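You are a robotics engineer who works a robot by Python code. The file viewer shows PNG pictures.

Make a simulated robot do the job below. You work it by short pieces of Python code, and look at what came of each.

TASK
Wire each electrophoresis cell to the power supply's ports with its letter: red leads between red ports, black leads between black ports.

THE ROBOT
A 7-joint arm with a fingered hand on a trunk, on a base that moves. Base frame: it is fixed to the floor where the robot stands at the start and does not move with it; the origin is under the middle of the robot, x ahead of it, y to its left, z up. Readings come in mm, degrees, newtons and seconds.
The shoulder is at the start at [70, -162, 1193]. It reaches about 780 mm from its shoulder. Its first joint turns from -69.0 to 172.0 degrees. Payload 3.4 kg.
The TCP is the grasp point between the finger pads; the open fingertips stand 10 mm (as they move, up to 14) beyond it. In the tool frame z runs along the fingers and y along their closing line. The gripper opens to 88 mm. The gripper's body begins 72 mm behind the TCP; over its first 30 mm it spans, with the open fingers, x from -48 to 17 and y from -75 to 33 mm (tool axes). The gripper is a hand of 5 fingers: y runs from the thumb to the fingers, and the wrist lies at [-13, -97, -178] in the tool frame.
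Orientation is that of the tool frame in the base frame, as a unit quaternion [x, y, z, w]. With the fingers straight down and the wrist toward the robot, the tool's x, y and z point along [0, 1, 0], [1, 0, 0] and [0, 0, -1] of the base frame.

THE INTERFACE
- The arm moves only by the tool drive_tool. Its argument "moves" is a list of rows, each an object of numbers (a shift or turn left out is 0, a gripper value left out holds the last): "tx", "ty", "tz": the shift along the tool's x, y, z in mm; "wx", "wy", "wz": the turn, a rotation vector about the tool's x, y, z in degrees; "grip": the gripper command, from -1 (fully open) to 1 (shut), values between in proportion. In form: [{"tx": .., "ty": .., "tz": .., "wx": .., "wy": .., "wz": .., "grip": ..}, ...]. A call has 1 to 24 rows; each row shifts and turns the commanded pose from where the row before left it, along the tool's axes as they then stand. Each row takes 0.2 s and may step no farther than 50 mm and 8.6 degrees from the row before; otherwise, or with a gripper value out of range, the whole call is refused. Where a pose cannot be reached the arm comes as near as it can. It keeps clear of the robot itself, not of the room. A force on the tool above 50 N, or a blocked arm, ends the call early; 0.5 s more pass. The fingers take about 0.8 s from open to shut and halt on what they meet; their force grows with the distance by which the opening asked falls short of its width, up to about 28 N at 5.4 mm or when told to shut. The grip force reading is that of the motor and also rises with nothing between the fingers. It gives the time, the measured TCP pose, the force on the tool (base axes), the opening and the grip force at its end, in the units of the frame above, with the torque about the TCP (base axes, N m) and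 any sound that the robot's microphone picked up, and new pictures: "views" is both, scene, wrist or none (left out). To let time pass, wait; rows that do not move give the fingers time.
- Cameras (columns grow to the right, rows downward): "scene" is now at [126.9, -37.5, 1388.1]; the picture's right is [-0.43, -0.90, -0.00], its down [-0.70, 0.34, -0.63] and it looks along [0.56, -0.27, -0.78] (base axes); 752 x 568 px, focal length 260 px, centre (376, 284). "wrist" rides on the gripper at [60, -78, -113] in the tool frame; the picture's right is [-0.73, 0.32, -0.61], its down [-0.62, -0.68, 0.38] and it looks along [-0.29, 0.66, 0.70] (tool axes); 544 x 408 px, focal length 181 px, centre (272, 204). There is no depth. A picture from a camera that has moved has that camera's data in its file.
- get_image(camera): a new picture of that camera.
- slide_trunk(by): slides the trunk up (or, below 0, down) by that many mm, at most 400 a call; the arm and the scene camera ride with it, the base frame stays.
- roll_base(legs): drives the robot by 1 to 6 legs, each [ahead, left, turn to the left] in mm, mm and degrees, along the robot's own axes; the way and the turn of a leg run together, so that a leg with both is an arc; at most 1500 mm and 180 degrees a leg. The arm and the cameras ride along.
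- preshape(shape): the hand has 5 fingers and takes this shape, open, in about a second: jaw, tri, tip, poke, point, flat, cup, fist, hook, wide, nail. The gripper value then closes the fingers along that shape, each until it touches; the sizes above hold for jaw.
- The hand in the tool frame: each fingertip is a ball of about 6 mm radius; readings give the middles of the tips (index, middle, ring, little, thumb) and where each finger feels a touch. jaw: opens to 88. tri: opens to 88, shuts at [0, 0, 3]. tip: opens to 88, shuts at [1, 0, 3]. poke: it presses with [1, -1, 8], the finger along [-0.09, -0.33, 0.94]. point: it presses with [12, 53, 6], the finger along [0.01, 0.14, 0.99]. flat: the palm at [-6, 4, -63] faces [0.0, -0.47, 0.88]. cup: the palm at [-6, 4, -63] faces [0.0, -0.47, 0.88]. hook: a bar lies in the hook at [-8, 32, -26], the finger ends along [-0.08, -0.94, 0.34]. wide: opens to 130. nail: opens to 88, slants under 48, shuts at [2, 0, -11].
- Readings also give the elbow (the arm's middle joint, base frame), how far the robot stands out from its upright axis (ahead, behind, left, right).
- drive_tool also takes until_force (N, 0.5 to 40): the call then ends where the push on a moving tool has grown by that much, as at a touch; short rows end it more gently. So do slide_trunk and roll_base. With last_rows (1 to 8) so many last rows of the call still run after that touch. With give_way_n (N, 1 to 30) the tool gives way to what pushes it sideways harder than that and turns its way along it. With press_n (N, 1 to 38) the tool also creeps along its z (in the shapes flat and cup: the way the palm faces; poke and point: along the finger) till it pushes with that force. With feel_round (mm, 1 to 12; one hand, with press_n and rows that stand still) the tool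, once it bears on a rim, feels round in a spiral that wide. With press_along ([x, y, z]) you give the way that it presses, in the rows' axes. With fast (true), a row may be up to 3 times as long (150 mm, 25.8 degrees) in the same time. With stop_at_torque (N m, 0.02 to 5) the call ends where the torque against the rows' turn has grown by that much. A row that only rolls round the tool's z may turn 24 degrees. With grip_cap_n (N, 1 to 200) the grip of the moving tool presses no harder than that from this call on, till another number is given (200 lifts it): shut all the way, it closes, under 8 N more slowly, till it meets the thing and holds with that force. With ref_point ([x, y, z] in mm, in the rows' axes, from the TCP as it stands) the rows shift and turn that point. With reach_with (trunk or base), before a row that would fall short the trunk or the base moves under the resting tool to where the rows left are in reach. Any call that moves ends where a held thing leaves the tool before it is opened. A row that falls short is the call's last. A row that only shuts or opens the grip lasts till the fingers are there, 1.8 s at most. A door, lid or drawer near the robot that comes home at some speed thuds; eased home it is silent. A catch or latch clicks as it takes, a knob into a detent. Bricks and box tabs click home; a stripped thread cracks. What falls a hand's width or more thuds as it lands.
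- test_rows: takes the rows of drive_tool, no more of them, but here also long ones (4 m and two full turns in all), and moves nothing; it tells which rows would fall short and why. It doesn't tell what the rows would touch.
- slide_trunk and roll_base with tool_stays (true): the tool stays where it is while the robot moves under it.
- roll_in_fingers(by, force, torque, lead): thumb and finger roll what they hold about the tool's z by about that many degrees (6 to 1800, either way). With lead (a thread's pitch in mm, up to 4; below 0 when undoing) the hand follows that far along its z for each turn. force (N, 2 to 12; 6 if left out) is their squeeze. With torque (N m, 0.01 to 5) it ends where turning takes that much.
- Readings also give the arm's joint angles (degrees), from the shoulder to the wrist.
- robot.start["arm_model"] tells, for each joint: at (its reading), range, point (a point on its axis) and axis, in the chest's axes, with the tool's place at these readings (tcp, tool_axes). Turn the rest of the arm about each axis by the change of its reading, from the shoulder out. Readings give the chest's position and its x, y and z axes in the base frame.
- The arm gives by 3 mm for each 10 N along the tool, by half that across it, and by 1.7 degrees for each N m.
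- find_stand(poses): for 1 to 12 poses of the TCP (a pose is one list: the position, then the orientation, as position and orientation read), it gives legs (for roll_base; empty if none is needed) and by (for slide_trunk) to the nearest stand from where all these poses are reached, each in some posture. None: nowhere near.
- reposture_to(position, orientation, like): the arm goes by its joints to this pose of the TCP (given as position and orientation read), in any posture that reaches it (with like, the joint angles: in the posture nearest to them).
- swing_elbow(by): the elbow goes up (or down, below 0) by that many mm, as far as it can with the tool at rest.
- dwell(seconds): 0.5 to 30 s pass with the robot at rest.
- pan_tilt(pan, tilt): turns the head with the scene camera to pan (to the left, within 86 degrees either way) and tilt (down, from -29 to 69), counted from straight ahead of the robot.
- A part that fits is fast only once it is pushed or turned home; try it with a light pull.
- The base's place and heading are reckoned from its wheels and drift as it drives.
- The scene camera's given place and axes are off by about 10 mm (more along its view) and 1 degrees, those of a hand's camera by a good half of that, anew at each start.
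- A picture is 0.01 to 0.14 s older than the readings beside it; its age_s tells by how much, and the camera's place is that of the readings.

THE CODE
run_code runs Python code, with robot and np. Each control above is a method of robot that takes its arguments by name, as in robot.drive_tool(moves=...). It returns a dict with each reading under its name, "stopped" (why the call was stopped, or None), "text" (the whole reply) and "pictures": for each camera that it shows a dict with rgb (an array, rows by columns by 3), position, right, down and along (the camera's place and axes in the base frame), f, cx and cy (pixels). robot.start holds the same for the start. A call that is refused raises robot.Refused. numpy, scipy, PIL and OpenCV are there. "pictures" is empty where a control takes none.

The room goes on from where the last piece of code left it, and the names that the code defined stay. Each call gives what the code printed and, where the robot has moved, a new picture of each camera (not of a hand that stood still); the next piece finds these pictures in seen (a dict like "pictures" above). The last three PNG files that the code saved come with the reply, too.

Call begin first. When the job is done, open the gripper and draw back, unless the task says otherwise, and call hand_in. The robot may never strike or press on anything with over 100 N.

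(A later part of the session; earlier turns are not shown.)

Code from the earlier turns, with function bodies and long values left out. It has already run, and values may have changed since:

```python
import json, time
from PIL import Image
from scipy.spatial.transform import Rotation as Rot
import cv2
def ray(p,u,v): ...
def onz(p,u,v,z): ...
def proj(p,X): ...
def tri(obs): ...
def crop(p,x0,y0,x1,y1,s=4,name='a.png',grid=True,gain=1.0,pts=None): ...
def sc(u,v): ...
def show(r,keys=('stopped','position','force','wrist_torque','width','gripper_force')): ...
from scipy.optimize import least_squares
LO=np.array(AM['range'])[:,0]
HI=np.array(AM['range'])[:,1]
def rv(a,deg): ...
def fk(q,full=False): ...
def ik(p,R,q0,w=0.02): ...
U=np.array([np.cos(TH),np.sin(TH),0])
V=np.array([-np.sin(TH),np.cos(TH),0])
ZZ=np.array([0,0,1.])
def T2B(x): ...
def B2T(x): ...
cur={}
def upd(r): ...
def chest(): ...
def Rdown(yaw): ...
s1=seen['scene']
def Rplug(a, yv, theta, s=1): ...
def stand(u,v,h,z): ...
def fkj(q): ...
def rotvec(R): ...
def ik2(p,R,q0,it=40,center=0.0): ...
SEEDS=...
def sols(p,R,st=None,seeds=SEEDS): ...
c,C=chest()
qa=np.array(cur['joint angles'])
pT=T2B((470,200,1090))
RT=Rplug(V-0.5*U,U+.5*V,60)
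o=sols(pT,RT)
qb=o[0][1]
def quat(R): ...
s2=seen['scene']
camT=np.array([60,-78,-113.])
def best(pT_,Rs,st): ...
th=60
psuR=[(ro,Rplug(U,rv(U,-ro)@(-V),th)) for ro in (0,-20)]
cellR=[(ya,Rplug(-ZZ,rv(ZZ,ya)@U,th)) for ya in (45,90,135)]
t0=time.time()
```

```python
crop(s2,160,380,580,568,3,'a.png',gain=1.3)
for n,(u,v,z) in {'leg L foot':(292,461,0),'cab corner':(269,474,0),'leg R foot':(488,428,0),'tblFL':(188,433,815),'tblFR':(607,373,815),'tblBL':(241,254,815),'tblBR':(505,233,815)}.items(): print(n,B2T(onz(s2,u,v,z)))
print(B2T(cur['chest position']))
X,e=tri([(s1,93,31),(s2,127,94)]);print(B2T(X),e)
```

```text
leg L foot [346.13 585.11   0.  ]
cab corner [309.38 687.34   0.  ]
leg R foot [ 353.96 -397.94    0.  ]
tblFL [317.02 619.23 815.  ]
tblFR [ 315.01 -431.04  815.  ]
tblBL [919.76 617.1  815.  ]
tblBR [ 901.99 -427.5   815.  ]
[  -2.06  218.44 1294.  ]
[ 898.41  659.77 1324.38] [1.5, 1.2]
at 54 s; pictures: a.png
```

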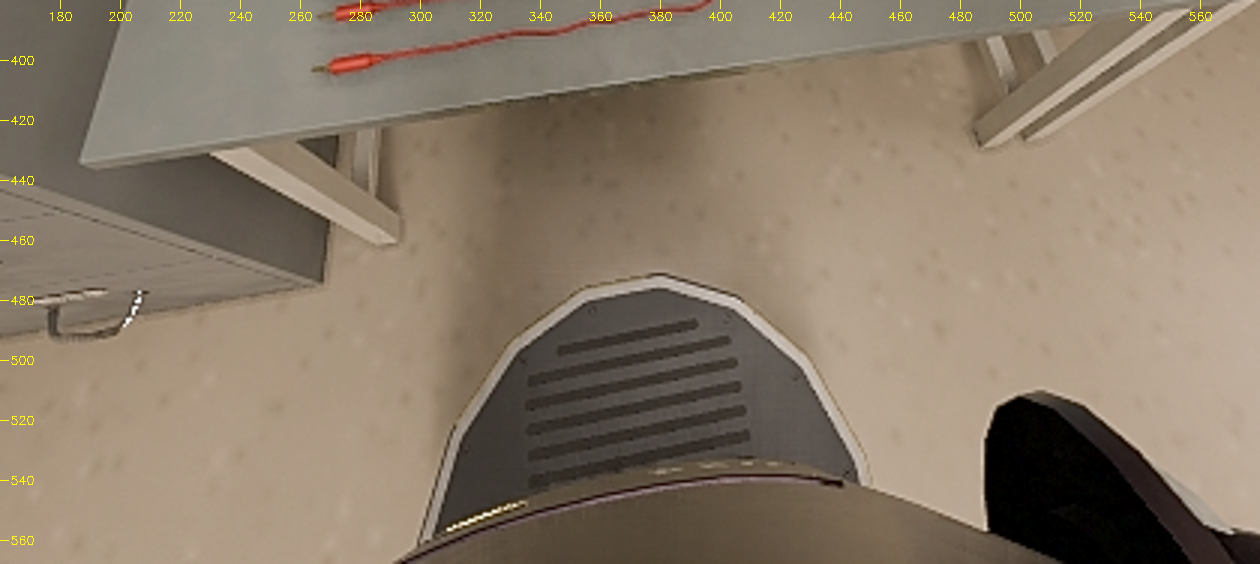

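```python
from scipy.spatial.transform import Slerp
def rows_to(p0,R0_,p1,R1,step=40,astep=7,n=None):
    d=np.linalg.norm(p1-p0); w=Rot.from_matrix(R0_.T@R1).as_rotvec(degrees=True)
    if n is None: n=max(1,int(np.ceil(d/step)),int(np.ceil(np.linalg.norm(w)/astep)))
    rows=[];R=R0_.copy();dR=Rot.from_rotvec(w/n,degrees=True).as_matrix()
    for i in range(n):
        t=R.T@(p1-p0)/n
        rows.append(dict(tx=float(t[0]),ty=float(t[1]),tz=float(t[2]),wx=float(w[0]/n),wy=float(w[1]/n),wz=float(w[2]/n)))
        R=R@dR
    return rows
def brief(r):
    extra=[l for l in r['text'].split('\n') if not l.startswith(('clock','position','orientation','force','mean force','wrist_torque','width','gripper_force','shape','fingertips','joint angles','elbow','joints allow','trunk travel','robot x','stands out','chest','head pan'))]
    print('T',B2T(cur['p']).round(1),'F',B2T(r.get('mean force',r['force'])).round(1),'w',r['width'],'gf',r['gripper_force'],'q',np.round(r['joint angles']).astype(int).tolist(),'elb',B2T(r['elbow']).round(0),r['stopped'] or '',extra or '')
def drive(rows,quiet=False,**kw):
    r=upd(robot.drive_tool(moves=rows,**kw))
    if not quiet: brief(r)
    return r
def move(p,R=None,step=40,astep=7,grip=None,quiet=False,views=None,**kw):
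    p=np.array(p,float);R=cur['R'] if R is None else R
    rows=rows_to(cur['p'],cur['R'],p,R,step,astep)
    if grip is not None: rows[0]['grip']=grip
    while rows:
        ch,rows=rows[:24],rows[24:]
        k=dict(kw)
        if views and not rows: k['views']=views
        r=drive(ch,quiet=True,**k)
        if r['stopped']: break
    if not quiet:
        brief(r);print('   err',B2T(cur['p']-p).round(1),B2T(Rot.from_matrix(cur['R']@R.T).as_rotvec(degrees=True)).round(1))
    return r
def mT(pT_,R=None,**kw): return move(T2B(pT_),R,**kw)
def test(p,R):
    rows=rows_to(cur['p'],cur['R'],np.array(p,float),R,60,10)[:24]
    print(robot.test_rows(moves=rows)['text'])
r=mT((560,220,1060),RT)
r=upd(robot.slide_trunk(by=80,tool_stays=True));brief(r)
r=upd(robot.roll_base(legs=[[100,50,0],[0,0,44]],tool_stays=True));brief(r)
r=upd(robot.pan_tilt(pan=-40,tilt=55));brief(r)
print(B2T(cur['chest position']),cur['robot x, y, heading'])
```

```text
T [ 559.4  220.4 1063.2] F [-0.6 -0.8 -0.2] w 81.6 gf 0.1 q [67, 35, -70, 86, 82, -50, 29] elb [ 324.  -92. 1200.]  
   err [-0.6  0.4  3.2] [ 0.2  0.2 -0. ]
T [ 559.4  220.  1063.1] F [ 0.7 -0.4 -0.2] w 81.6 gf 0.2 q [59, 32, -71, 79, 81, -42, 21] elb [ 316.  -75. 1240.]  
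T [ 559.5  214.6 1063.2] F [ 0.7  0.2 -0.8] w 81.6 gf 0.1 q [30, 91, -67, 121, 54, -13, 62] elb [ 399. -100. 1360.]  ['cut short: leg 2']
T [ 559.4  214.6 1063.3] F [ 0.2 -0.7  0.2] w 81.6 gf 0.1 q [30, 91, -67, 121, 54, -13, 62] elb [ 399. -100. 1360.]  
[  95.34  269.38 1372.4 ] [199.8, 206.8, 3.7]
at 68 s; pictures: scene, wrist
```

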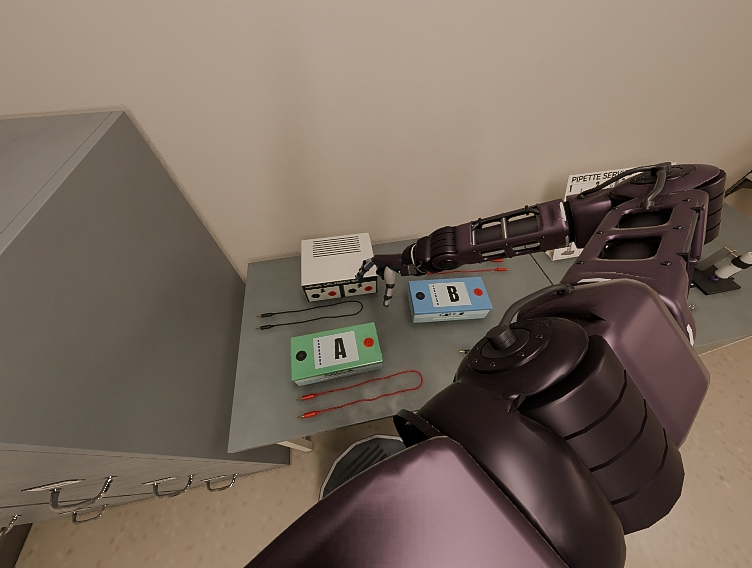

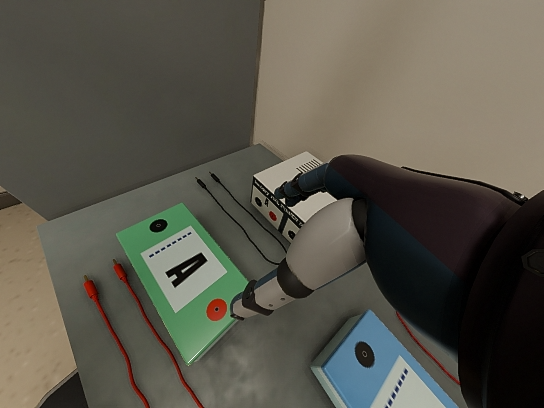

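```python
st=chest()
print([best(p,Rs,st)[:2] for p,Rs in [((400,423,822),[(0,Rplug(V,U,th))]),((680,540,822),[(0,Rplug(V,U,th))]),((680,376,858),psuR),((680,200,858),psuR),((498,425,910),cellR),((498,241,910),cellR)]])
views=[]
def snap(cam='wrist',keep=True):
    r=upd(robot.get_image(camera=cam)); p=r['pictures'][cam]
    p=dict(p);p['tp']=cur['p'].copy();p['tR']=cur['R'].copy();p['cam']=cam
    if keep: views.append(p)
    return p
r=upd(robot.preshape(shape='tip'));drive([{'grip':0.5}])
r=robot.get_image(camera='wrist');print(r['text']);print(r.keys())
```

```text
[(32.0, 0), (-1, None), (12.0, -20), (18.0, -20), (52.0, 135), (50.0, 135)]
T [ 559.7  215.3 1063.2] F [ 0.1 -0.1  0.1] w 23.1 gf 0.1 q [30, 90, -67, 121, 54, -13, 62] elb [ 401.  -98. 1357.]  
taken
dict_keys(['stopped', 'text', 'taken', 'pictures'])
at 73 s; pictures: scene, wrist
```

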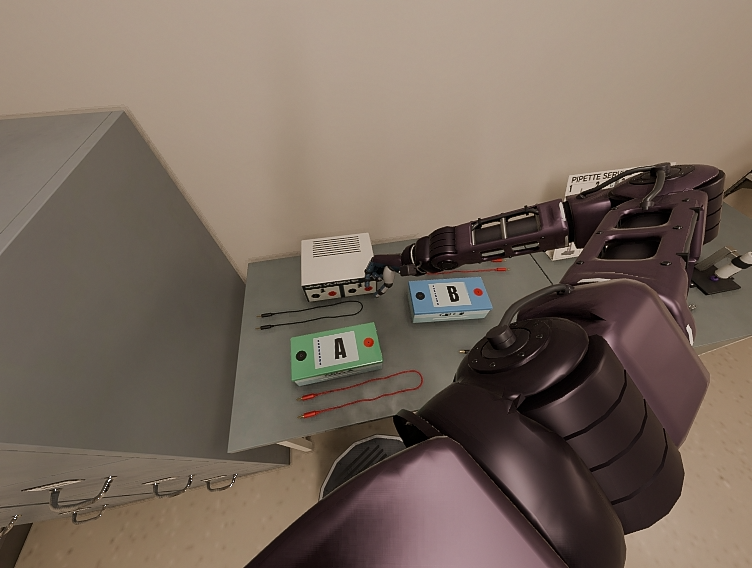

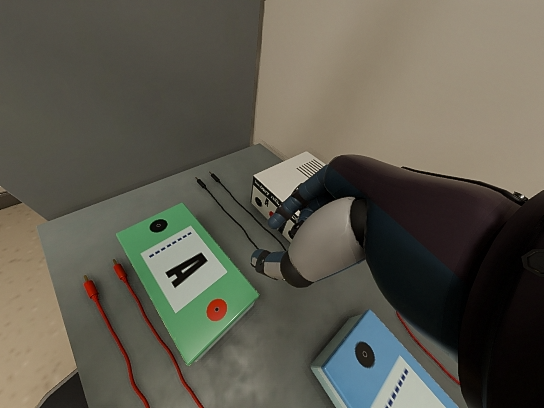

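```python
def snap(cam='wrist',keep=True):
    r=robot.get_image(camera=cam); p=r['pictures'][cam]
    p=dict(p);p['tp']=cur['p'].copy();p['tR']=cur['R'].copy();p['cam']=cam;p['q']=np.array(cur['joint angles'])
    if keep: views.append(p)
    return p
def settle(): return drive([{},{}],quiet=True)
def dirT(yaw): return rv(ZZ,yaw)@U
def Rh(yaw,theta=60,roll=0):
    # plug horizontal, heading yaw from u
    a=dirT(yaw); return Rplug(a,rv(a,-roll)@np.cross(a,ZZ),theta)
def montage(ps,name='a.png',cols=3):
    ims=[p['rgb'] if isinstance(p,dict) else p for p in ps]
    while len(ims)%cols: ims.append(np.zeros_like(ims[0]))
    Image.fromarray(np.vstack([np.hstack(ims[i:i+cols]) for i in range(0,len(ims),cols)])).save(name)
snap()
for pT_,R in [((560,250,980),Rh(60)),((470,330,960),Rh(90)),((560,180,980),Rh(30,60,-10)),((600,200,950),Rh(0,60,-20)),((600,300,950),Rh(0,60,-20))]:
    r=mT(pT_,R); settle(); snap()
montage(views)
```

```text
T [559.2 251.3 979.7] F [ 1.  -0.5  0.1] w 23.3 gf 0.1 q [20, 62, -67, 126, -7, -80, 144] elb [ 417.  -32. 1217.]  
   err [-0.8  1.3 -0.3] [-0.2 -0.2 -0.3]
T [471.  329.6 961.2] F [ 0.   0.2 -1.4] w 23.3 gf 0.0 q [20, 56, -77, 128, -16, -66, 129] elb [ 409.  -15. 1192.]  
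   err [ 1.  -0.4  1.2] [-0.1  0.1 -0.1]
T [561.7 176.6 977.6] F [0.  0.2 0.7] w 23.3 gf 0.0 q [-15, 2, 16, 126, -14, -81, 87] elb [ 197.  120. 1068.]  
   err [ 1.7 -3.4 -2.4] [ 0.4  0.3 -0. ]
T [585.8 193.  960. ] F [-0.1  0.2  0.1] w 23.3 gf 0.0 q [-2, -12, 23, 117, -28, -81, 92] elb [ 225.  215. 1065.]  ["out of reach, approached as far as the arm can: row 4 (row 4: the arm would meet the robot's body; short by 7.0 mm and 5.0 degrees)"]
   err [-14.2  -7.   10. ] [-3.4 -0.7 10.6]
T [585.9 192.8 960.2] F [ 0.   0.4 -0.2] w 23.3 gf 0.0 q [-2, -12, 23, 117, -28, -81, 92] elb [ 222.  212. 1068.]  ["out of reach, approached as far as the arm can: row 1 (row 1: the arm would meet the robot's body; short by 38.0 mm and 4.0 degrees)"]
   err [ -14.1 -107.2   10.2] [-3.4 -0.8 10.7]
at 84 s; pictures: scene, wrist, a.png
```

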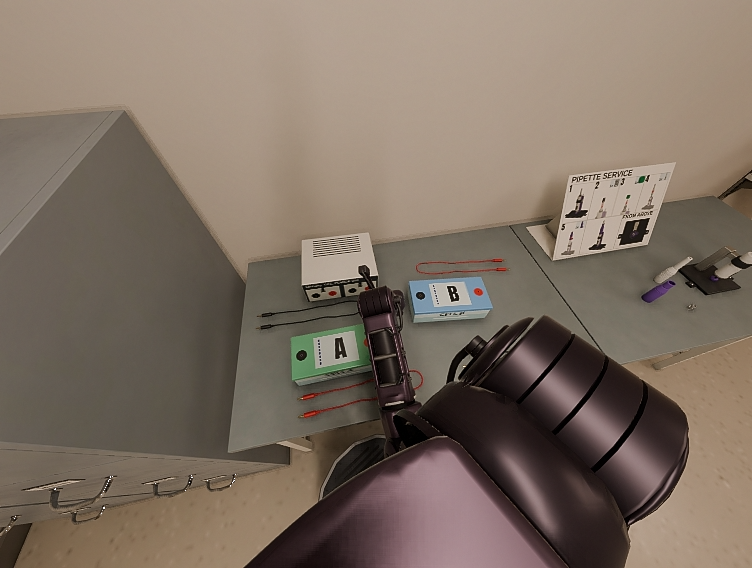

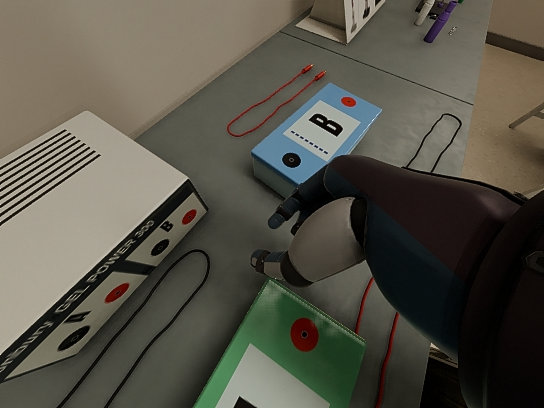

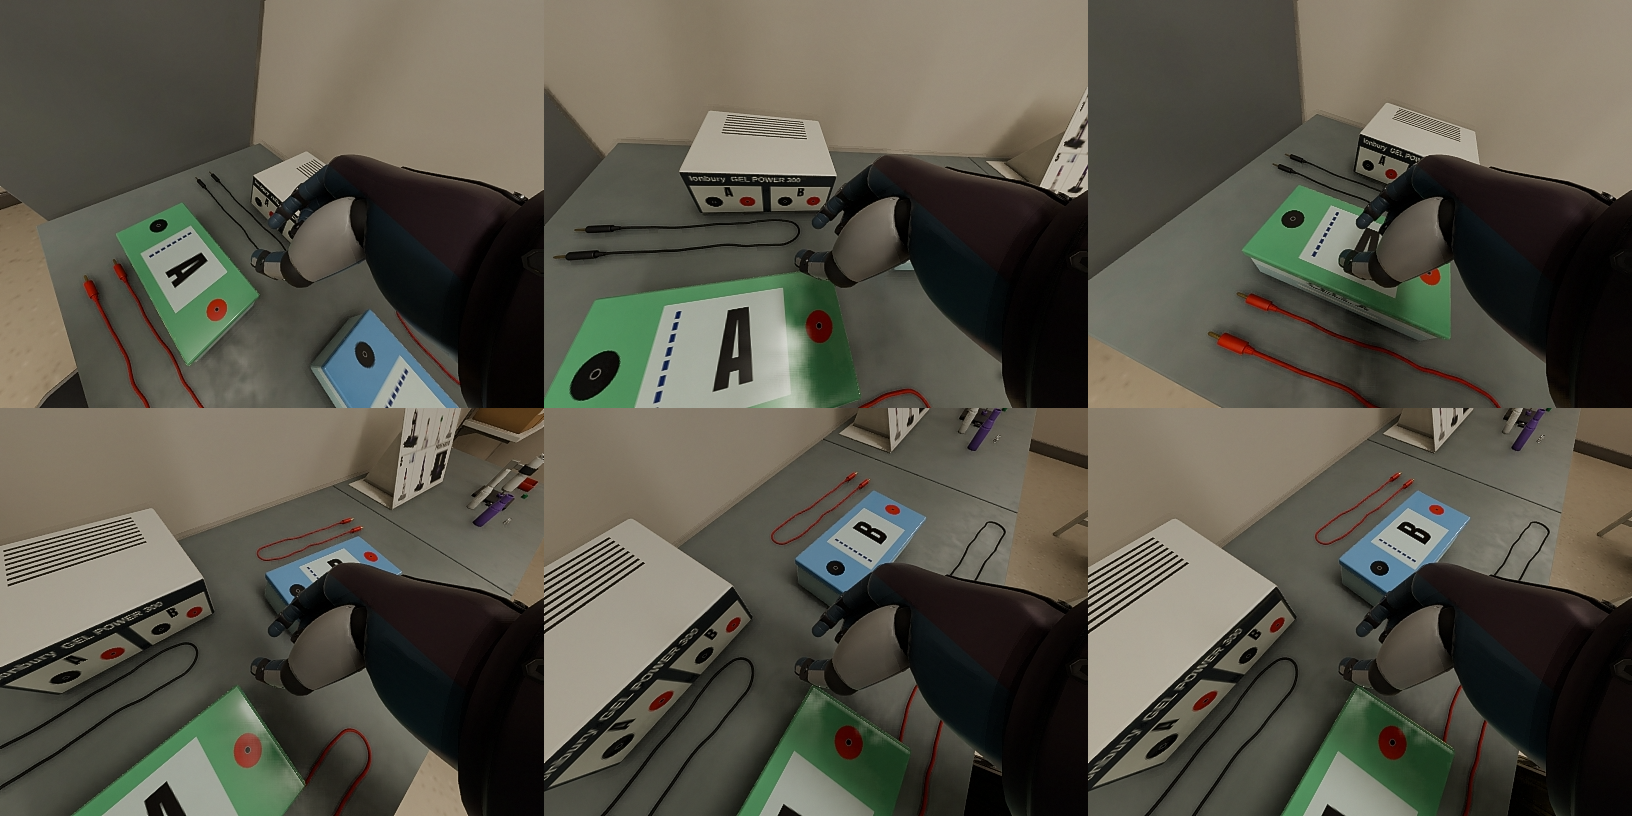

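```python
from scipy import ndimage as ndi
def lin(rgb): return (rgb/255.)**2.2
def disc(p,u,v,kind,rad=22):
    # centroid (continuous pixel coords, pixel centre at +0.5) of a port disc near u,v
    im=p['rgb'].astype(float);H,W=im.shape[:2]
    x0,y0=max(0,int(u-rad)),max(0,int(v-rad));x1,y1=min(W,int(u+rad)),min(H,int(v+rad))
    if x1-x0<6 or y1-y0<6: return None
    k=6
    c=cv2.resize(im[y0:y1,x0:x1],None,fx=k,fy=k,interpolation=cv2.INTER_CUBIC)
    s=(c[...,0]-c[...,1]) if kind=='r' else -c[...,1]
    yy,xx=np.mgrid[:s.shape[0],:s.shape[1]];d=np.hypot((xx+.5)/k+x0-u,(yy+.5)/k+y0-v)
    hi=np.percentile(s[d<rad*.45],85);lo=np.percentile(s[d<rad],35)
    for it in range(2):
        m=ndi.binary_fill_holes(s>(hi+lo)/2);lab,n=ndi.label(m)
        if n==0: return None
        cand=[(d[lab==i].mean(),i) for i in range(1,n+1) if (lab==i).sum()>k*k*8]
        if not cand: return None
        mm=lab==min(cand)[1]
        ring=ndi.binary_dilation(mm,iterations=2*k+3)&~ndi.binary_dilation(mm,iterations=k+3)
        if ring.sum()==0: return None
        lo=np.median(s[ring]);hi=np.median(s[mm])
    cnt=max(cv2.findContours(mm.astype(np.uint8),cv2.RETR_EXTERNAL,cv2.CHAIN_APPROX_NONE)[0],key=len)
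    if len(cnt)<8: return None
    (ex,ey),(a,b),ang=cv2.fitEllipse(cnt)
    fill=mm.sum()/(np.pi*(a+1)*(b+1)/4)
    cx,cy=xx[mm].mean(),yy[mm].mean()
    edge=mm[0].any() or mm[-1].any() or mm[:,0].any() or mm[:,-1].any()
    return dict(uv=np.array([(cx+.5)/k+x0,(cy+.5)/k+y0]),ab=(a/k,b/k),fill=fill,edge=edge,area=mm.sum()/k/k)
man={0:{'Ak':(158,225),'Ar':(217,310),'Bk':(365,354)},
1:{'Ak':(51,374),'Ar':(275,326),'PAk':(170,202),'PAr':(203,202),'PBk':(241,202),'PBr':(266,202)},
2:{'Ak':(204,218),'PAk':(280,167),'PAr':(304,174)},
3:{'Ar':(248,342),'Br':(371,149),'PAr':(112,246),'PBk':(161,220),'PBr':(194,204)},
4:{'Ar':(304,334),'Bk':(291,160),'Br':(348,101),'PAk':(74,338),'PAr':(117,293),'PBk':(160,247),'PBr':(189,217)}}
obs=[]
for i,m in man.items():
    for n,(u,v) in m.items():
        d=disc(views[i],u,v,n[-1],34 if (i,n)==(1,'Ak') else (24 if n[0]!='P' or i==4 else 14))
        print(i,n,d and (d['uv'],np.round(d['ab'],1),round(d['fill'],2),d['edge']))
        if d and not d['edge'] and abs(d['fill']-1)<.05: obs.append((i,n,d['uv'],d['area']))
```

```text
0 Ak (array([158.58, 225.9 ]), array([12.1, 18.2]), np.float64(1.0), np.False_)
0 Ar (array([216.81, 309.94]), array([19.1, 23.2]), np.float64(1.0), np.False_)
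0 Bk (array([364.92, 354.82]), array([17.5, 27.8]), np.float64(1.0), np.False_)
1 Ak (array([ 51.01, 375.69]), array([32.1, 62.7]), np.float64(1.0), np.False_)
1 Ar (array([275.13, 326.57]), array([26.3, 32.6]), np.float64(1.0), np.False_)
1 PAk (array([170.28, 201.78]), array([ 9.3, 17.4]), np.float64(0.99), np.False_)
1 PAr (array([203.54, 201.43]), array([ 8.9, 15.7]), np.float64(1.0), np.False_)
1 PBk (array([241.08, 201.33]), array([ 8.8, 14.3]), np.float64(0.99), np.False_)
1 PBr (array([269.38, 201.07]), array([ 8.3, 13.4]), np.float64(1.0), np.False_)
2 Ak (array([204.94, 219.2 ]), array([17.3, 23. ]), np.float64(1.0), np.False_)
2 PAk (array([280.18, 165.5 ]), array([ 9.4, 12. ]), np.float64(0.99), np.False_)
2 PAr (array([303.31, 174.15]), array([ 9.6, 12. ]), np.float64(1.0), np.False_)
3 Ar (array([247.73, 342.55]), array([27.7, 34.8]), np.float64(1.0), np.False_)
3 Br (array([370.83, 148.67]), array([ 8.6, 14.6]), np.float64(1.0), np.False_)
3 PAr (array([112.57, 245.53]), array([ 9.7, 25. ]), np.float64(1.0), np.False_)
3 PBk (array([161.04, 221.09]), array([ 9.3, 20. ]), np.float64(1.0), np.False_)
3 PBr (array([194.42, 204.19]), array([ 8.8, 17. ]), np.float64(1.0), np.False_)
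4 Ar (array([304.64, 334.66]), array([27.6, 34. ]), np.float64(1.0), np.False_)
4 Bk (array([291.63, 160.08]), array([14.4, 18.5]), np.float64(1.0), np.False_)
4 Br (array([348.66, 101.71]), array([ 9.4, 15.1]), np.float64(1.0), np.False_)
4 PAk (array([ 74.16, 338.21]), array([ 9.9, 39.7]), np.float64(1.0), np.False_)
4 PAr (array([117.09, 292.87]), array([ 9.7, 29.5]), np.float64(1.0), np.False_)
4 PBk (array([160.28, 247.52]), array([ 9.3, 22.8]), np.float64(1.0), np.False_)
4 PBr (array([189.29, 216.86]), array([ 8.8, 18.9]), np.float64(1.0), np.False_)
at 84 s; pictures: none, as the robot has not moved
```

```python
CAL={'wrist':np.zeros(6),'scene':np.zeros(6)}
def camM(p):
    M=np.stack([p['right'],p['down'],p['along']],1);u_,_,vt=np.linalg.svd(M);return u_@vt
def fix(p,cal=None):
    cal=CAL[p.get('cam','wrist' if p['f']<200 else 'scene')] if cal is None else cal
    M=camM(p);q=dict(p);q['position']=np.array(p['position'])+M@cal[:3]
    M=M@Rot.from_rotvec(cal[3:6],degrees=True).as_matrix()
    q['right'],q['down'],q['along']=M[:,0],M[:,1],M[:,2]
    if len(cal)>6: q['f']=p['f']*(1+cal[6]/100)
    return q
RD=14.
ang=np.linspace(0,2*np.pi,24,endpoint=False)
def disc_proj(p,X,n,r):
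    e1,e2=(V,ZZ) if n[0]=='P' else (U,V)
    P=proj(p,X+r*(np.outer(np.cos(ang),e1)+np.outer(np.sin(ang),e2)))
    Q=np.roll(P,-1,0);cr=P[:,0]*Q[:,1]-Q[:,0]*P[:,1];A=cr.sum()/2
    return ((P+Q)*cr[:,None]).sum(0)/(6*A),abs(A)/0.98862
L={'Ak':T2B((498,425,888)),'Ar':T2B((497,241,888)),'Bk':T2B((600,62,888)),'Br':T2B((594,-120,888)),'PAk':T2B((700,376,858)),'PAr':T2B((700,320,858)),'PBk':T2B((700,255,858)),'PBr':T2B((700,200,858))}
def bundle(obs,usef=False,verbose=True):
    names=sorted({o[1] for o in obs})
    def f(x):
        cal=x[:7] if usef else x[:6];res=[]
        ps={i:fix(views[i],cal) for i in {o[0] for o in obs}}
        for i,n,uv,ar in obs:
            j=names.index(n);c,A=disc_proj(ps[i],x[9+3*j:12+3*j],n,x[7] if n[0]!='P' else x[8])
            res+=list((c-uv)/0.3)+[(np.sqrt(A)-np.sqrt(ar))/1.0]
        return np.r_[res,x[:3]/6,x[3:6]/0.6,x[6]/1]
    x0=np.r_[CAL['wrist'][:6],0,RD,RD,np.concatenate([L[n] for n in names])]
    s=least_squares(f,x0,loss='soft_l1',f_scale=2);x=s.x
    sd=np.sqrt(np.diag(np.linalg.inv(s.jac.T@s.jac)))
    if verbose:
        print('cal',x[:9],'sd',sd[:9]);rs=s.fun[:-7].reshape(-1,3)
        print('rms px',np.sqrt((rs[:,:2]**2).mean())*.3,'max',np.abs(rs[:,:2]).max()*.3)
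        for j,n in enumerate(names): print(n,B2T(x[9+3*j:12+3*j]),sd[9+3*j:12+3*j])
    return x,names,s
x,names,s=bundle(obs)
x2,_,s2_=bundle(obs,True)
```

```text
cal [-1.11  3.21 10.37 -0.23 -0.06 -0.27  0.   14.25 12.95] sd [1.39 1.16 1.47 0.15 0.28 0.17 1.   0.2  0.3 ]
rms px 0.31220020544100124 max 0.8634810973007063
Ak [510.71 421.71 872.93] [1.34 0.71 2.4 ]
Ar [511.95 237.53 874.68] [0.51 0.41 1.66]
Bk [630.27  52.13 874.14] [0.69 1.46 2.64]
Br [ 607.3  -128.07  876.04] [2.29 6.4  4.64]
PAk [719.85 375.58 838.22] [1.12 1.04 1.67]
PAr [718.52 321.72 838.5 ] [1.12 0.92 1.78]
PBk [715.7  255.32 839.2 ] [1.51 0.89 2.39]
PBr [713.75 201.47 839.66] [1.47 1.16 2.58]
cal [-1.15  3.27 10.26 -0.22 -0.06 -0.28  0.08 14.25 12.95] sd [1.4  1.2  1.59 0.16 0.28 0.17 0.4  0.2  0.3 ]
rms px 0.31207708122362865 max 0.8633947107965696
Ak [510.69 421.74 872.9 ] [1.34 0.73 2.4 ]
Ar [511.97 237.56 874.6 ] [0.52 0.43 1.7 ]
Bk [630.27  52.22 874.12] [0.73 1.53 2.63]
Br [ 607.35 -127.91  876.01] [2.37 6.43 4.64]
PAk [719.88 375.62 838.13] [1.15 1.05 1.74]
PAr [718.59 321.76 838.38] [1.19 0.92 1.91]
PBk [715.74 255.34 839.11] [1.53 0.89 2.43]
PBr [713.8  201.48 839.55] [1.51 1.16 2.64]
at 84 s; pictures: none, as the robot has not moved
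```

```python
CAL['wrist']=x[:6].copy()
for j,n in enumerate(names): L[n]=x[9+3*j:12+3*j].copy()
LO2=LO.copy();LO2[1]=-8
def ik2(p,R,q0,it=40,center=0.0):
    q=np.array(q0,float)
    for k in range(it):
        a,b,P,A=fkj(q)
        e=np.r_[p-a,200*rotvec(R@b.T)]
        J=np.vstack([np.cross(A,a-P).T,200*A.T])
        Ji=J.T@np.linalg.inv(J@J.T+np.eye(6)*25)
        dq=np.degrees(Ji@e)
        if center and k<it-6:
            g=np.exp(-np.maximum(q-LO2,-5)/12)-np.exp(-(HI-q)/12)
            dq+=(np.eye(7)-Ji@J)@(g*center)
        m=np.abs(dq).max()
        if m>25: dq*=25/m
        q=np.clip(q+dq,LO,HI)
        if m<0.05: break
    a,b,P,A=fkj(q)
    return q,np.linalg.norm(np.r_[p-a,200*rotvec(R@b.T)]),P
def sols(p,R,st=None,seeds=SEEDS):
    c,C=st if st is not None else chest()
    out=[]
    for q0 in seeds:
        q,e,P=ik2(C.T@(p-c),C.T@R,q0,center=20)
        m=min(np.min(np.minimum(q-LO2,HI-q)),(np.hypot(*P[3][:2])-150)/2,q[3]-25)
        if e<1.5: out.append((round(float(m),0),q.round(0),B2T(C@P[3]+c).round(0)))
    out.sort(key=lambda t:-t[0]);return out
def best(pT_,Rs,st,seeds=SEEDS[:2]):
    b=(-1,None,None,None)
    for lab,R in Rs:
        for m,q,el in sols(T2B(pT_),R,st,seeds):
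            if el[2]>960 and m>b[0]: b=(m,lab,q,el)
    return b
th=55
ops=[((415,423,806),Rh(90,th)),((695,540,806),Rh(90,th)),((695,376,839),Rh(0,th,-25)),((640,376,900),Rh(0,th,-25)),((695,200,839),Rh(0,th,-25)),((640,200,900),Rh(0,th,-25)),((510,422,900),Rplug(-ZZ,dirT(90),th)),((510,237,900),Rplug(-ZZ,dirT(90),th))]
for u in (60,120):
 for v in (280,340):
  for h in (0,20,40):
   for z in (1300,1400):
    st=stand(u,v,h,z)
    print((u,v,h,z),[int(best(p,[(0,R)],st)[0]) for p,R in ops])
```

```text
(60, 280, 0, 1300) [19, -1, -1, -1, 10, 12, 21, 34]
(60, 280, 0, 1400) [8, -1, -1, -1, -1, 12, 14, 40]
(60, 280, 20, 1300) [27, -1, 5, 13, 11, 17, 35, 26]
(60, 280, 20, 1400) [15, -1, -1, 13, 1, 21, 28, 45]
(60, 280, 40, 1300) [30, 1, 19, 11, 19, 15, 27, 23]
(60, 280, 40, 1400) [17, -1, -1, 19, 20, 25, 38, 30]
(60, 340, 0, 1300) [26, -1, -1, 6, 15, 10, 31, 35]
(60, 340, 0, 1400) [15, -1, -1, -1, -1, 17, 23, 47]
(60, 340, 20, 1300) [32, -1, 9, 14, 13, 15, 31, 28]
(60, 340, 20, 1400) [19, -1, -1, 19, 7, 19, 35, 47]
(60, 340, 40, 1300) [33, 21, 21, 11, 17, 17, 23, 26]
(60, 340, 40, 1400) [16, -1, 13, 20, 22, 29, 42, 27]
(120, 280, 0, 1300) [20, -1, -1, -1, 11, 13, 22, 25]
(120, 280, 0, 1400) [11, -1, -1, -1, 2, 18, 17, 42]
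(120, 280, 20, 1300) [26, -1, 16, 9, 21, 9, 30, 19]
(120, 280, 20, 1400) [17, -1, -1, 13, 19, 16, 28, 42]
(120, 280, 40, 1300) [29, 25, 15, 7, 20, 7, 22, 17]
(120, 280, 40, 1400) [20, -1, 25, 12, 32, 17, 36, 25]
(120, 340, 0, 1300) [28, -1, 2, 8, 11, 16, 32, 25]
(120, 340, 0, 1400) [16, -1, -1, 5, 11, 18, 26, 48]
(120, 340, 20, 1300) [32, 16, 17, 9, 19, 12, 24, 21]
(120, 340, 20, 1400) [16, -1, 12, 13, 20, 20, 34, 35]
(120, 340, 40, 1300) [30, 31, 15, 5, 26, 14, 17, 18]
(120, 340, 40, 1400) [10, -1, 27, 12, 33, 23, 42, 20]
at 84 s; pictures: none, as the robot has not moved
```

```python
def heading():
    C=np.array(cur['chest axes']).T;x=B2T(C[:,0]);return np.degrees(np.arctan2(x[1],x[0]))
def goto(u,v,h,**kw):
    c=B2T(cur['chest position']);h0=heading()
    d=rv(ZZ,-h0)@np.array([u-c[0],v-c[1],0])
    legs=[]
    if np.hypot(d[0],d[1])>3: legs.append([float(d[0]),float(d[1]),0])
    if abs(h-h0)>1: legs.append([0,0,float(h-h0)])
    r=upd(robot.roll_base(legs=legs,**kw));brief(r);print('chest',B2T(cur['chest position']),heading());return r
r=mT((600,180,1000),Rh(60,60,-10))
r=upd(robot.swing_elbow(by=80));brief(r)
r=goto(100,320,42)
r=upd(robot.pan_tilt(pan=-35,tilt=55))
```

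```text
T [ 598.3  178.6 1001.1] F [-0.3 -0.  -0.6] w 23.3 gf 0.0 q [-15, 24, 17, 122, 18, -74, 70] elb [ 257.   25. 1098.]  
   err [-1.7 -1.4  1.1] [-0.1  0.  -0.2]
T [ 599.1  178.9 1001.5] F [0.8 0.4 0.2] w 23.3 gf 0.1 q [-20, 51, -1, 122, 18, -64, 102] elb [ 315.  -66. 1178.]  
T [ 612.1  348.  1001.4] F [-0.1 -1.2  0.9] w 23.3 gf 0.1 q [-20, 51, 0, 122, 18, -64, 102] elb [ 390.   41. 1179.]  
chest [ 102.05  318.58 1373.3 ] 41.87255746878493
at 90 s; pictures: scene, wrist
```

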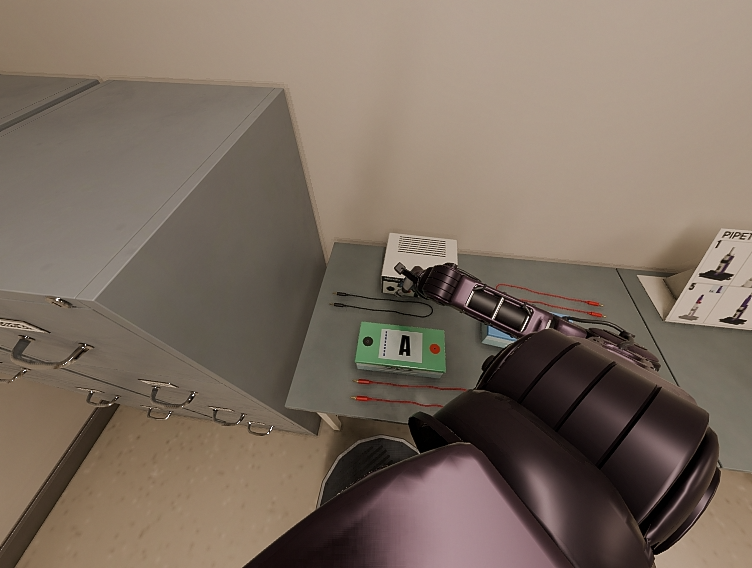

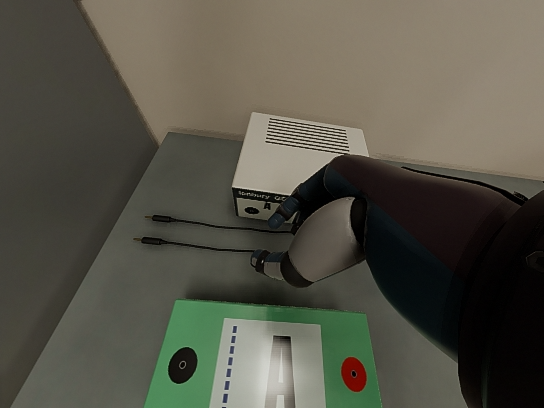

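```python
views_old=views;obs_old=obs;views=[]
def tst(p,R,verbose=False):
    rows=rows_to(cur['p'],cur['R'],np.array(p,float),R,40,7)
    if len(rows)>24: rows=rows_to(cur['p'],cur['R'],np.array(p,float),R,n=24)
    r=robot.test_rows(moves=rows)
    if verbose: print(r)
    return r
r=tst(T2B((640,330,930)),Rh(0,55,-25),True)
r=tst(T2B((1640,330,930)),Rh(0,55,-25),True)
```

```text
{'stopped': None, 'text': 'every row is in reach\nfingertips at the last pose, as now bent (base frame): [[714.0, 16.0, 920.0], [689.0, 34.0, 957.0], [677.0, 43.0, 956.0], [667.0, 49.0, 955.0], [727.0, 45.0, 936.0]]', 'every row is in reach': '', 'fingertips at the last pose, as now bent (base frame)': [[714.0, 16.0, 920.0], [689.0, 34.0, 957.0], [677.0, 43.0, 956.0], [667.0, 49.0, 955.0], [727.0, 45.0, 936.0]], 'pictures': {}}
{'stopped': None, 'text': 'would fall short: row 7, 8, 9, 10, 11, 12, 13, 14, 15, 16, 17, 18, 19, 20, 21, 22, 23, 24 (row 7: the arm is stretched; short by 18.0 mm and 1.0 degrees; no clear posture reaches the last pose from here; with reach_with the robot looks for a place from which the rows are in reach)\nfingertips at the last pose, as now bent (base frame): [[1623.0, -402.0, 919.0], [1597.0, -385.0, 955.0], [1585.0, -375.0, 955.0], [1575.0, -369.0, 953.0], [1635.0, -373.0, 934.0]]', 'would fall short': 'row 7, 8, 9, 10, 11, 12, 13, 14, 15, 16, 17, 18, 19, 20, 21, 22, 23, 24 (row 7: the arm is stretched; short by 18.0 mm and 1.0 degrees; no clear posture reaches the last pose from here; with reach_with the robot looks for a place from which the rows are in reach)', 'fingertips at the last pose, as now bent (base frame)': [[1623.0, -402.0, 919.0], [1597.0, -385.0, 955.0], [1585.0, -375.0, 955.0], [1575.0, -369.0, 953.0], [1635.0, -373.0, 934.0]], 'pictures': {}}
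at 90 s; pictures: scene, wrist
```

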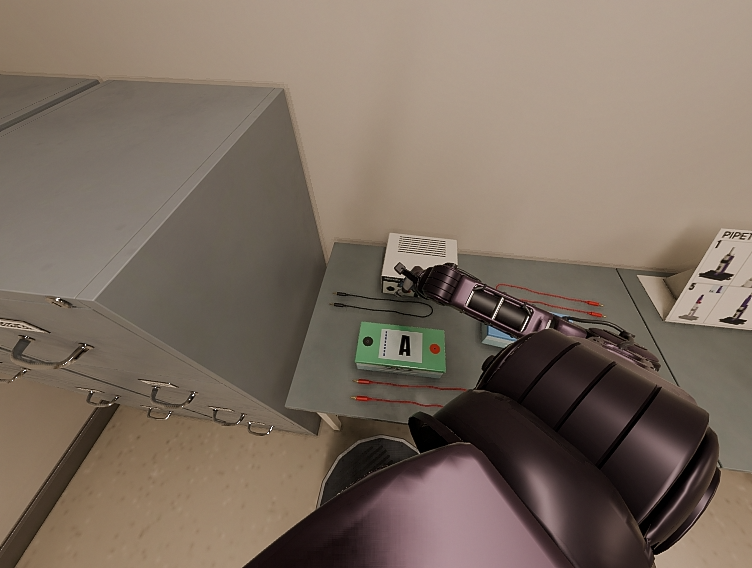

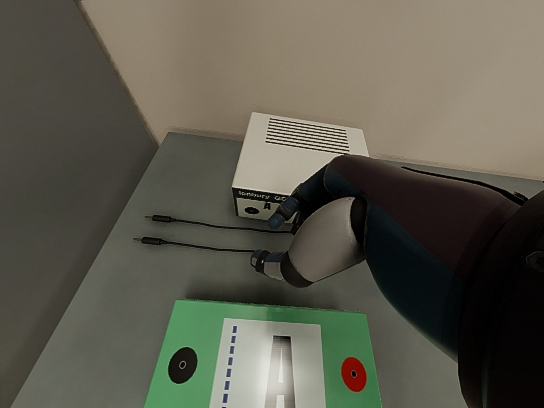

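```python
class Stop(Exception): pass
def sm(pT_,R=None,**kw):
    R=cur['R'] if R is None else R
    t=tst(T2B(pT_),R)
    if 'would fall short' in t:
        print('NOT MOVED',pT_,t['would fall short']);raise Stop()
    r=mT(pT_,R,**kw)
    if r['stopped'] and 'until_force' not in kw: raise Stop()
    return r
snap()
try:
  for pT_,R in [((630,330,940),Rh(25,55,-20)),((640,330,910),Rh(0,55,-25)),((650,230,900),Rh(0,55,-25)),((620,230,930),Rh(45,55,-10)),((560,330,930),Rh(90,55)),((520,330,950),Rh(90,90)),((540,330,950),Rplug(-ZZ,dirT(70),55)),((540,400,960),Rplug(-ZZ,dirT(100),45))]:
    r=sm(pT_,R); settle(); snap()
except Stop: pass
montage(views)
```

```text
T [632.1 331.5 939.1] F [0.  0.  0.1] w 23.3 gf 0.1 q [-11, 24, 2, 110, -6, -81, 130] elb [ 327.  138. 1090.]  
   err [ 2.1  1.5 -0.9] [-0.   0.2  0.2]
T [637.7 329.9 911.6] F [-0.6  0.1 -0.6] w 23.3 gf 0.0 q [-1, 2, 17, 100, -24, -81, 134] elb [ 290.  245. 1064.]  
   err [-2.3 -0.1  1.6] [-0.1  0.1 -0.1]
T [649.3 227.9 896.7] F [ 0.4 -0.5 -0.2] w 23.3 gf 0.0 q [-9, 10, 26, 99, -11, -73, 129] elb [ 286.  186. 1070.]  
   err [-0.7 -2.1 -3.3] [ 0.2  0.1 -0. ]
T [619.1 232.4 931.6] F [ 0.4  0.3 -0.3] w 23.3 gf 0.0 q [-30, 25, 19, 111, 3, -55, 104] elb [ 268.   69. 1120.]  
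   err [-0.9  2.4  1.6] [ 0.3 -0.1  0.2]
T [560.2 328.5 930.5] F [-0.8  0.5 -0.8] w 23.3 gf 0.0 q [-35, 41, 1, 112, 5, -30, 88] elb [ 311.   24. 1164.]  
   err [ 0.2 -1.5  0.5] [-0.3  0.1 -0.1]
T [518.7 331.1 950.7] F [ 0.4  0.1 -0.6] w 23.3 gf 0.0 q [-23, 14, 3, 129, -12, -80, 47] elb [ 242.  132. 1087.]  
   err [-1.3  1.1  0.7] [ 0.3 -0.2 -0. ]
T [541.7 329.1 951.1] F [ 0.6 -0.2  0.1] w 23.3 gf 0.1 q [-29, 37, -20, 120, -44, -52, 15] elb [ 305.   44. 1141.]  
   err [ 1.7 -0.9  1.1] [-0.6 -0.1  0.2]
T [540.4 401.9 961.7] F [-0.2 -0.1  0.4] w 23.3 gf 0.0 q [-15, 57, -32, 121, -15, -32, 5] elb [ 407.   46. 1193.]  
   err [0.4 1.9 1.7] [-0.   0.  -0.1]
at 109 s; pictures: scene, wrist, a.png
```

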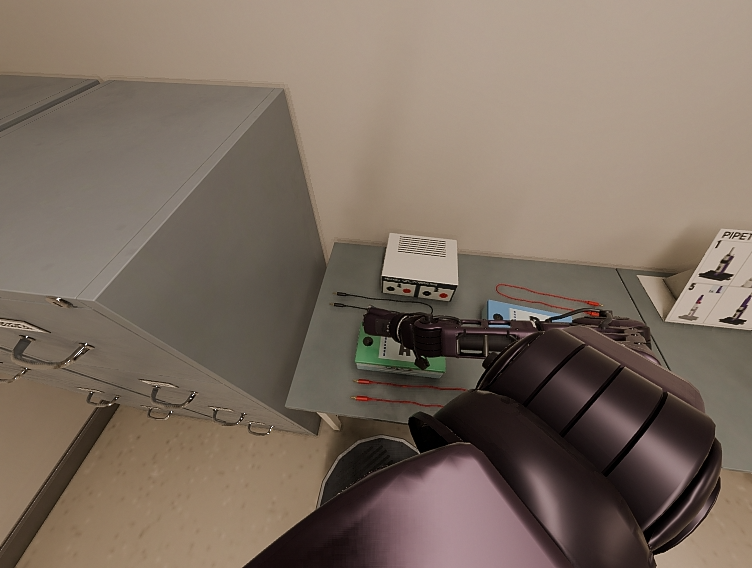

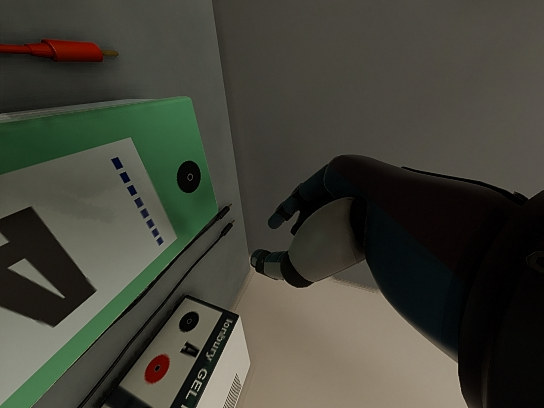

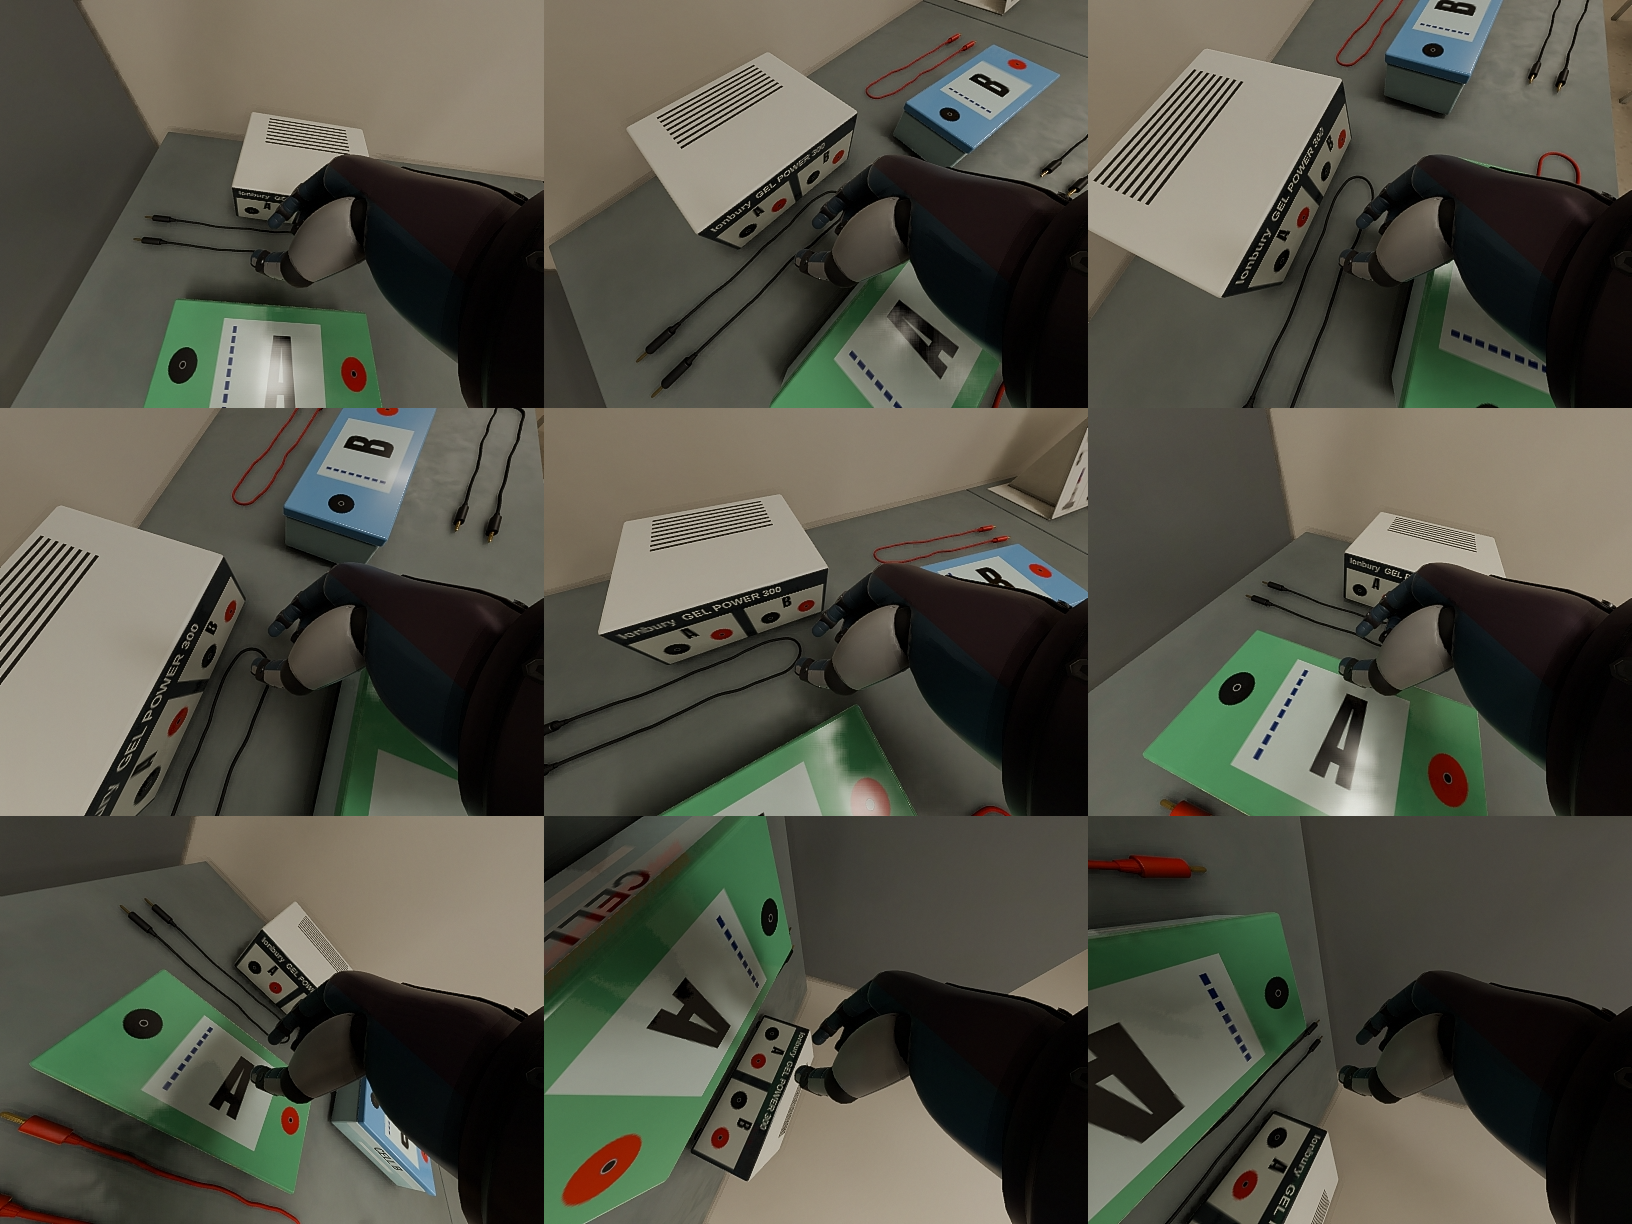

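```python
man={0:{'Ak':(182,365),'Ar':(354,374),'PAk':(252,210)},
1:{'PAk':(205,229),'PAr':(236,205),'PBk':(271,177),'PBr':(295,158),'Bk':(406,114),'Br':(473,65)},
2:{'PAk':(194,261),'PAr':(215,216),'PBk':(238,170),'PBr':(253,137),'Bk':(345,50)},
3:{'PAk':(147,372),'PAr':(177,313),'PBk':(209,247),'PBr':(231,202),'Bk':(341,96)},
4:{'PAk':(132,241),'PAr':(177,226),'PBk':(227,210),'PBr':(262,198),'Br':(496,163)},
5:{'Ak':(148,280),'Ar':(360,371),'PAk':(271,182)},
6:{'Ak':(143,208),'Ar':(290,304),'PAk':(255,151),'PAr':(276,171)},
7:{'Ak':(225,101),'Ar':(60,353),'PAk':(226,218),'PAr':(214,245),'PBk':(195,283),'PBr':(175,321)},
8:{'Ak':(188,177),'PAk':(189,321),'PAr':(157,368)}}
def detect(i,n,u=None,v=None):
    p=fix(views[i]);c,A=disc_proj(p,L[n],n,14)
    e1,e2=(V,ZZ) if n[0]=='P' else (U,V)
    P=proj(p,L[n]+14*(np.outer(np.cos(ang),e1)+np.outer(np.sin(ang),e2)))
    rad=np.abs(P-c).max()*1.25+4
    if u is not None: c=(u,v)
    d=disc(views[i],c[0],c[1],n[-1],rad)
    ok=d is not None and not d['edge'] and abs(d['fill']-1)<.03 and 0.6<d['area']/A<1.3
    return d,ok
obs=[]
for i,m in man.items():
    for n,(u,v) in m.items():
        d,ok=detect(i,n,u,v)
        if ok: obs.append((i,n,d['uv'],d['area']))
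        else: print('bad',i,n,d)
x,names,s=bundle(obs)
for o,r_ in zip(obs,s.fun[:-7].reshape(-1,3)): print(o[0],o[1],r_[:2]*.3,end=' | ')
```

```text
cal [-0.13  2.03  7.49  0.06  0.03 -0.18  0.   14.33 13.08] sd [0.46 0.28 0.37 0.06 0.09 0.07 1.   0.15 0.19]
rms px 0.43216121399722646 max 1.5827534128372351
Ak [510.56 420.35 876.12] [0.28 0.24 0.48]
Ar [510.88 235.44 876.07] [0.28 0.29 0.35]
Bk [629.96  47.25 876.14] [1.04 2.12 1.84]
Br [ 606.13 -141.06  874.23] [1.78 4.6  2.37]
PAk [720.47 373.55 840.72] [0.55 0.22 0.6 ]
PAr [718.59 319.42 841.08] [0.47 0.27 0.57]
PBk [716.39 252.94 840.51] [0.4  0.37 0.63]
PBr [714.44 198.59 840.83] [0.37 0.46 0.6 ]
0 Ak [ 0.27 -0.45] | 0 Ar [ 0.36 -0.21] | 0 PAk [ 0.1  -0.05] | 1 PAk [-0.34 -0.59] | 1 PAr [-0.32 -0.6 ] | 1 PBk [-0.32 -0.51] | 1 PBr [-0.34 -0.48] | 1 Bk [ 0.07 -0.9 ] | 1 Br [-0.06 -0.38] | 2 PAk [ 0.62 -0.63] | 2 PAr [ 0.44 -0.43] | 2 PBk [0.24 0.05] | 2 PBr [0.14 0.14] | 2 Bk [-0.08  0.36] | 3 PAk [-0.47  1.58] | 3 PAr [-0.24  0.91] | 3 PBk [-0.12  0.6 ] | 3 PBr [-0.09  0.59] | 3 Bk [0.15 0.11] | 4 PAk [ 1.32 -0.35] | 4 PAr [ 1.02 -0.32] | 4 PBk [ 0.66 -0.08] | 4 PBr [ 0.54 -0.04] | 4 Br [-0.03  0.36] | 5 Ak [-0.43  0.14] | 5 Ar [ 0.03 -0.02] | 5 PAk [-0.44  0.1 ] | 6 Ak [-0.08  0.14] | 6 Ar [-0.43  0.58] | 6 PAk [-0.4   0.58] | 6 PAr [-0.37  0.48] | 7 Ak [0.14 0.13] | 7 Ar [ 0.09 -0.04] | 7 PAk [-0.13  0.01] | 7 PAr [-0.01  0.08] | 7 PBk [-0.13  0.01] | 7 PBr [-0.02  0.18] | 8 Ak [-0.06 -0.06] | 8 PAk [-0.18 -0.33] | 8 PAr [-0.04 -0.37] |
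at 109 s; pictures: none, as the robot has not moved
```

```python
CAL['wrist']=x[:6].copy()
for j,n in enumerate(names): L[n]=x[9+3*j:12+3*j].copy()
a=crop(views[8],0,20,140,90,8,None,gain=1.6)
b=crop(views[6],0,280,140,350,8,None,gain=1.6)
Image.fromarray(np.vstack([a,b])).save('a.png')
a=crop(views[1],80,310,170,405,8,None,gain=1.8);b=crop(views[6],100,70,190,165,8,None,gain=1.8)
Image.fromarray(np.hstack([a,b])).save('b.png')
a=crop(views[7],10,310,110,400,8,None,gain=1.6);b=crop(views[8],130,300,230,390,8,None,gain=1.8)
Image.fromarray(np.hstack([a,b])).save('c.png')
```

```text
at 109 s; pictures: a.png, b.png, c.png
```

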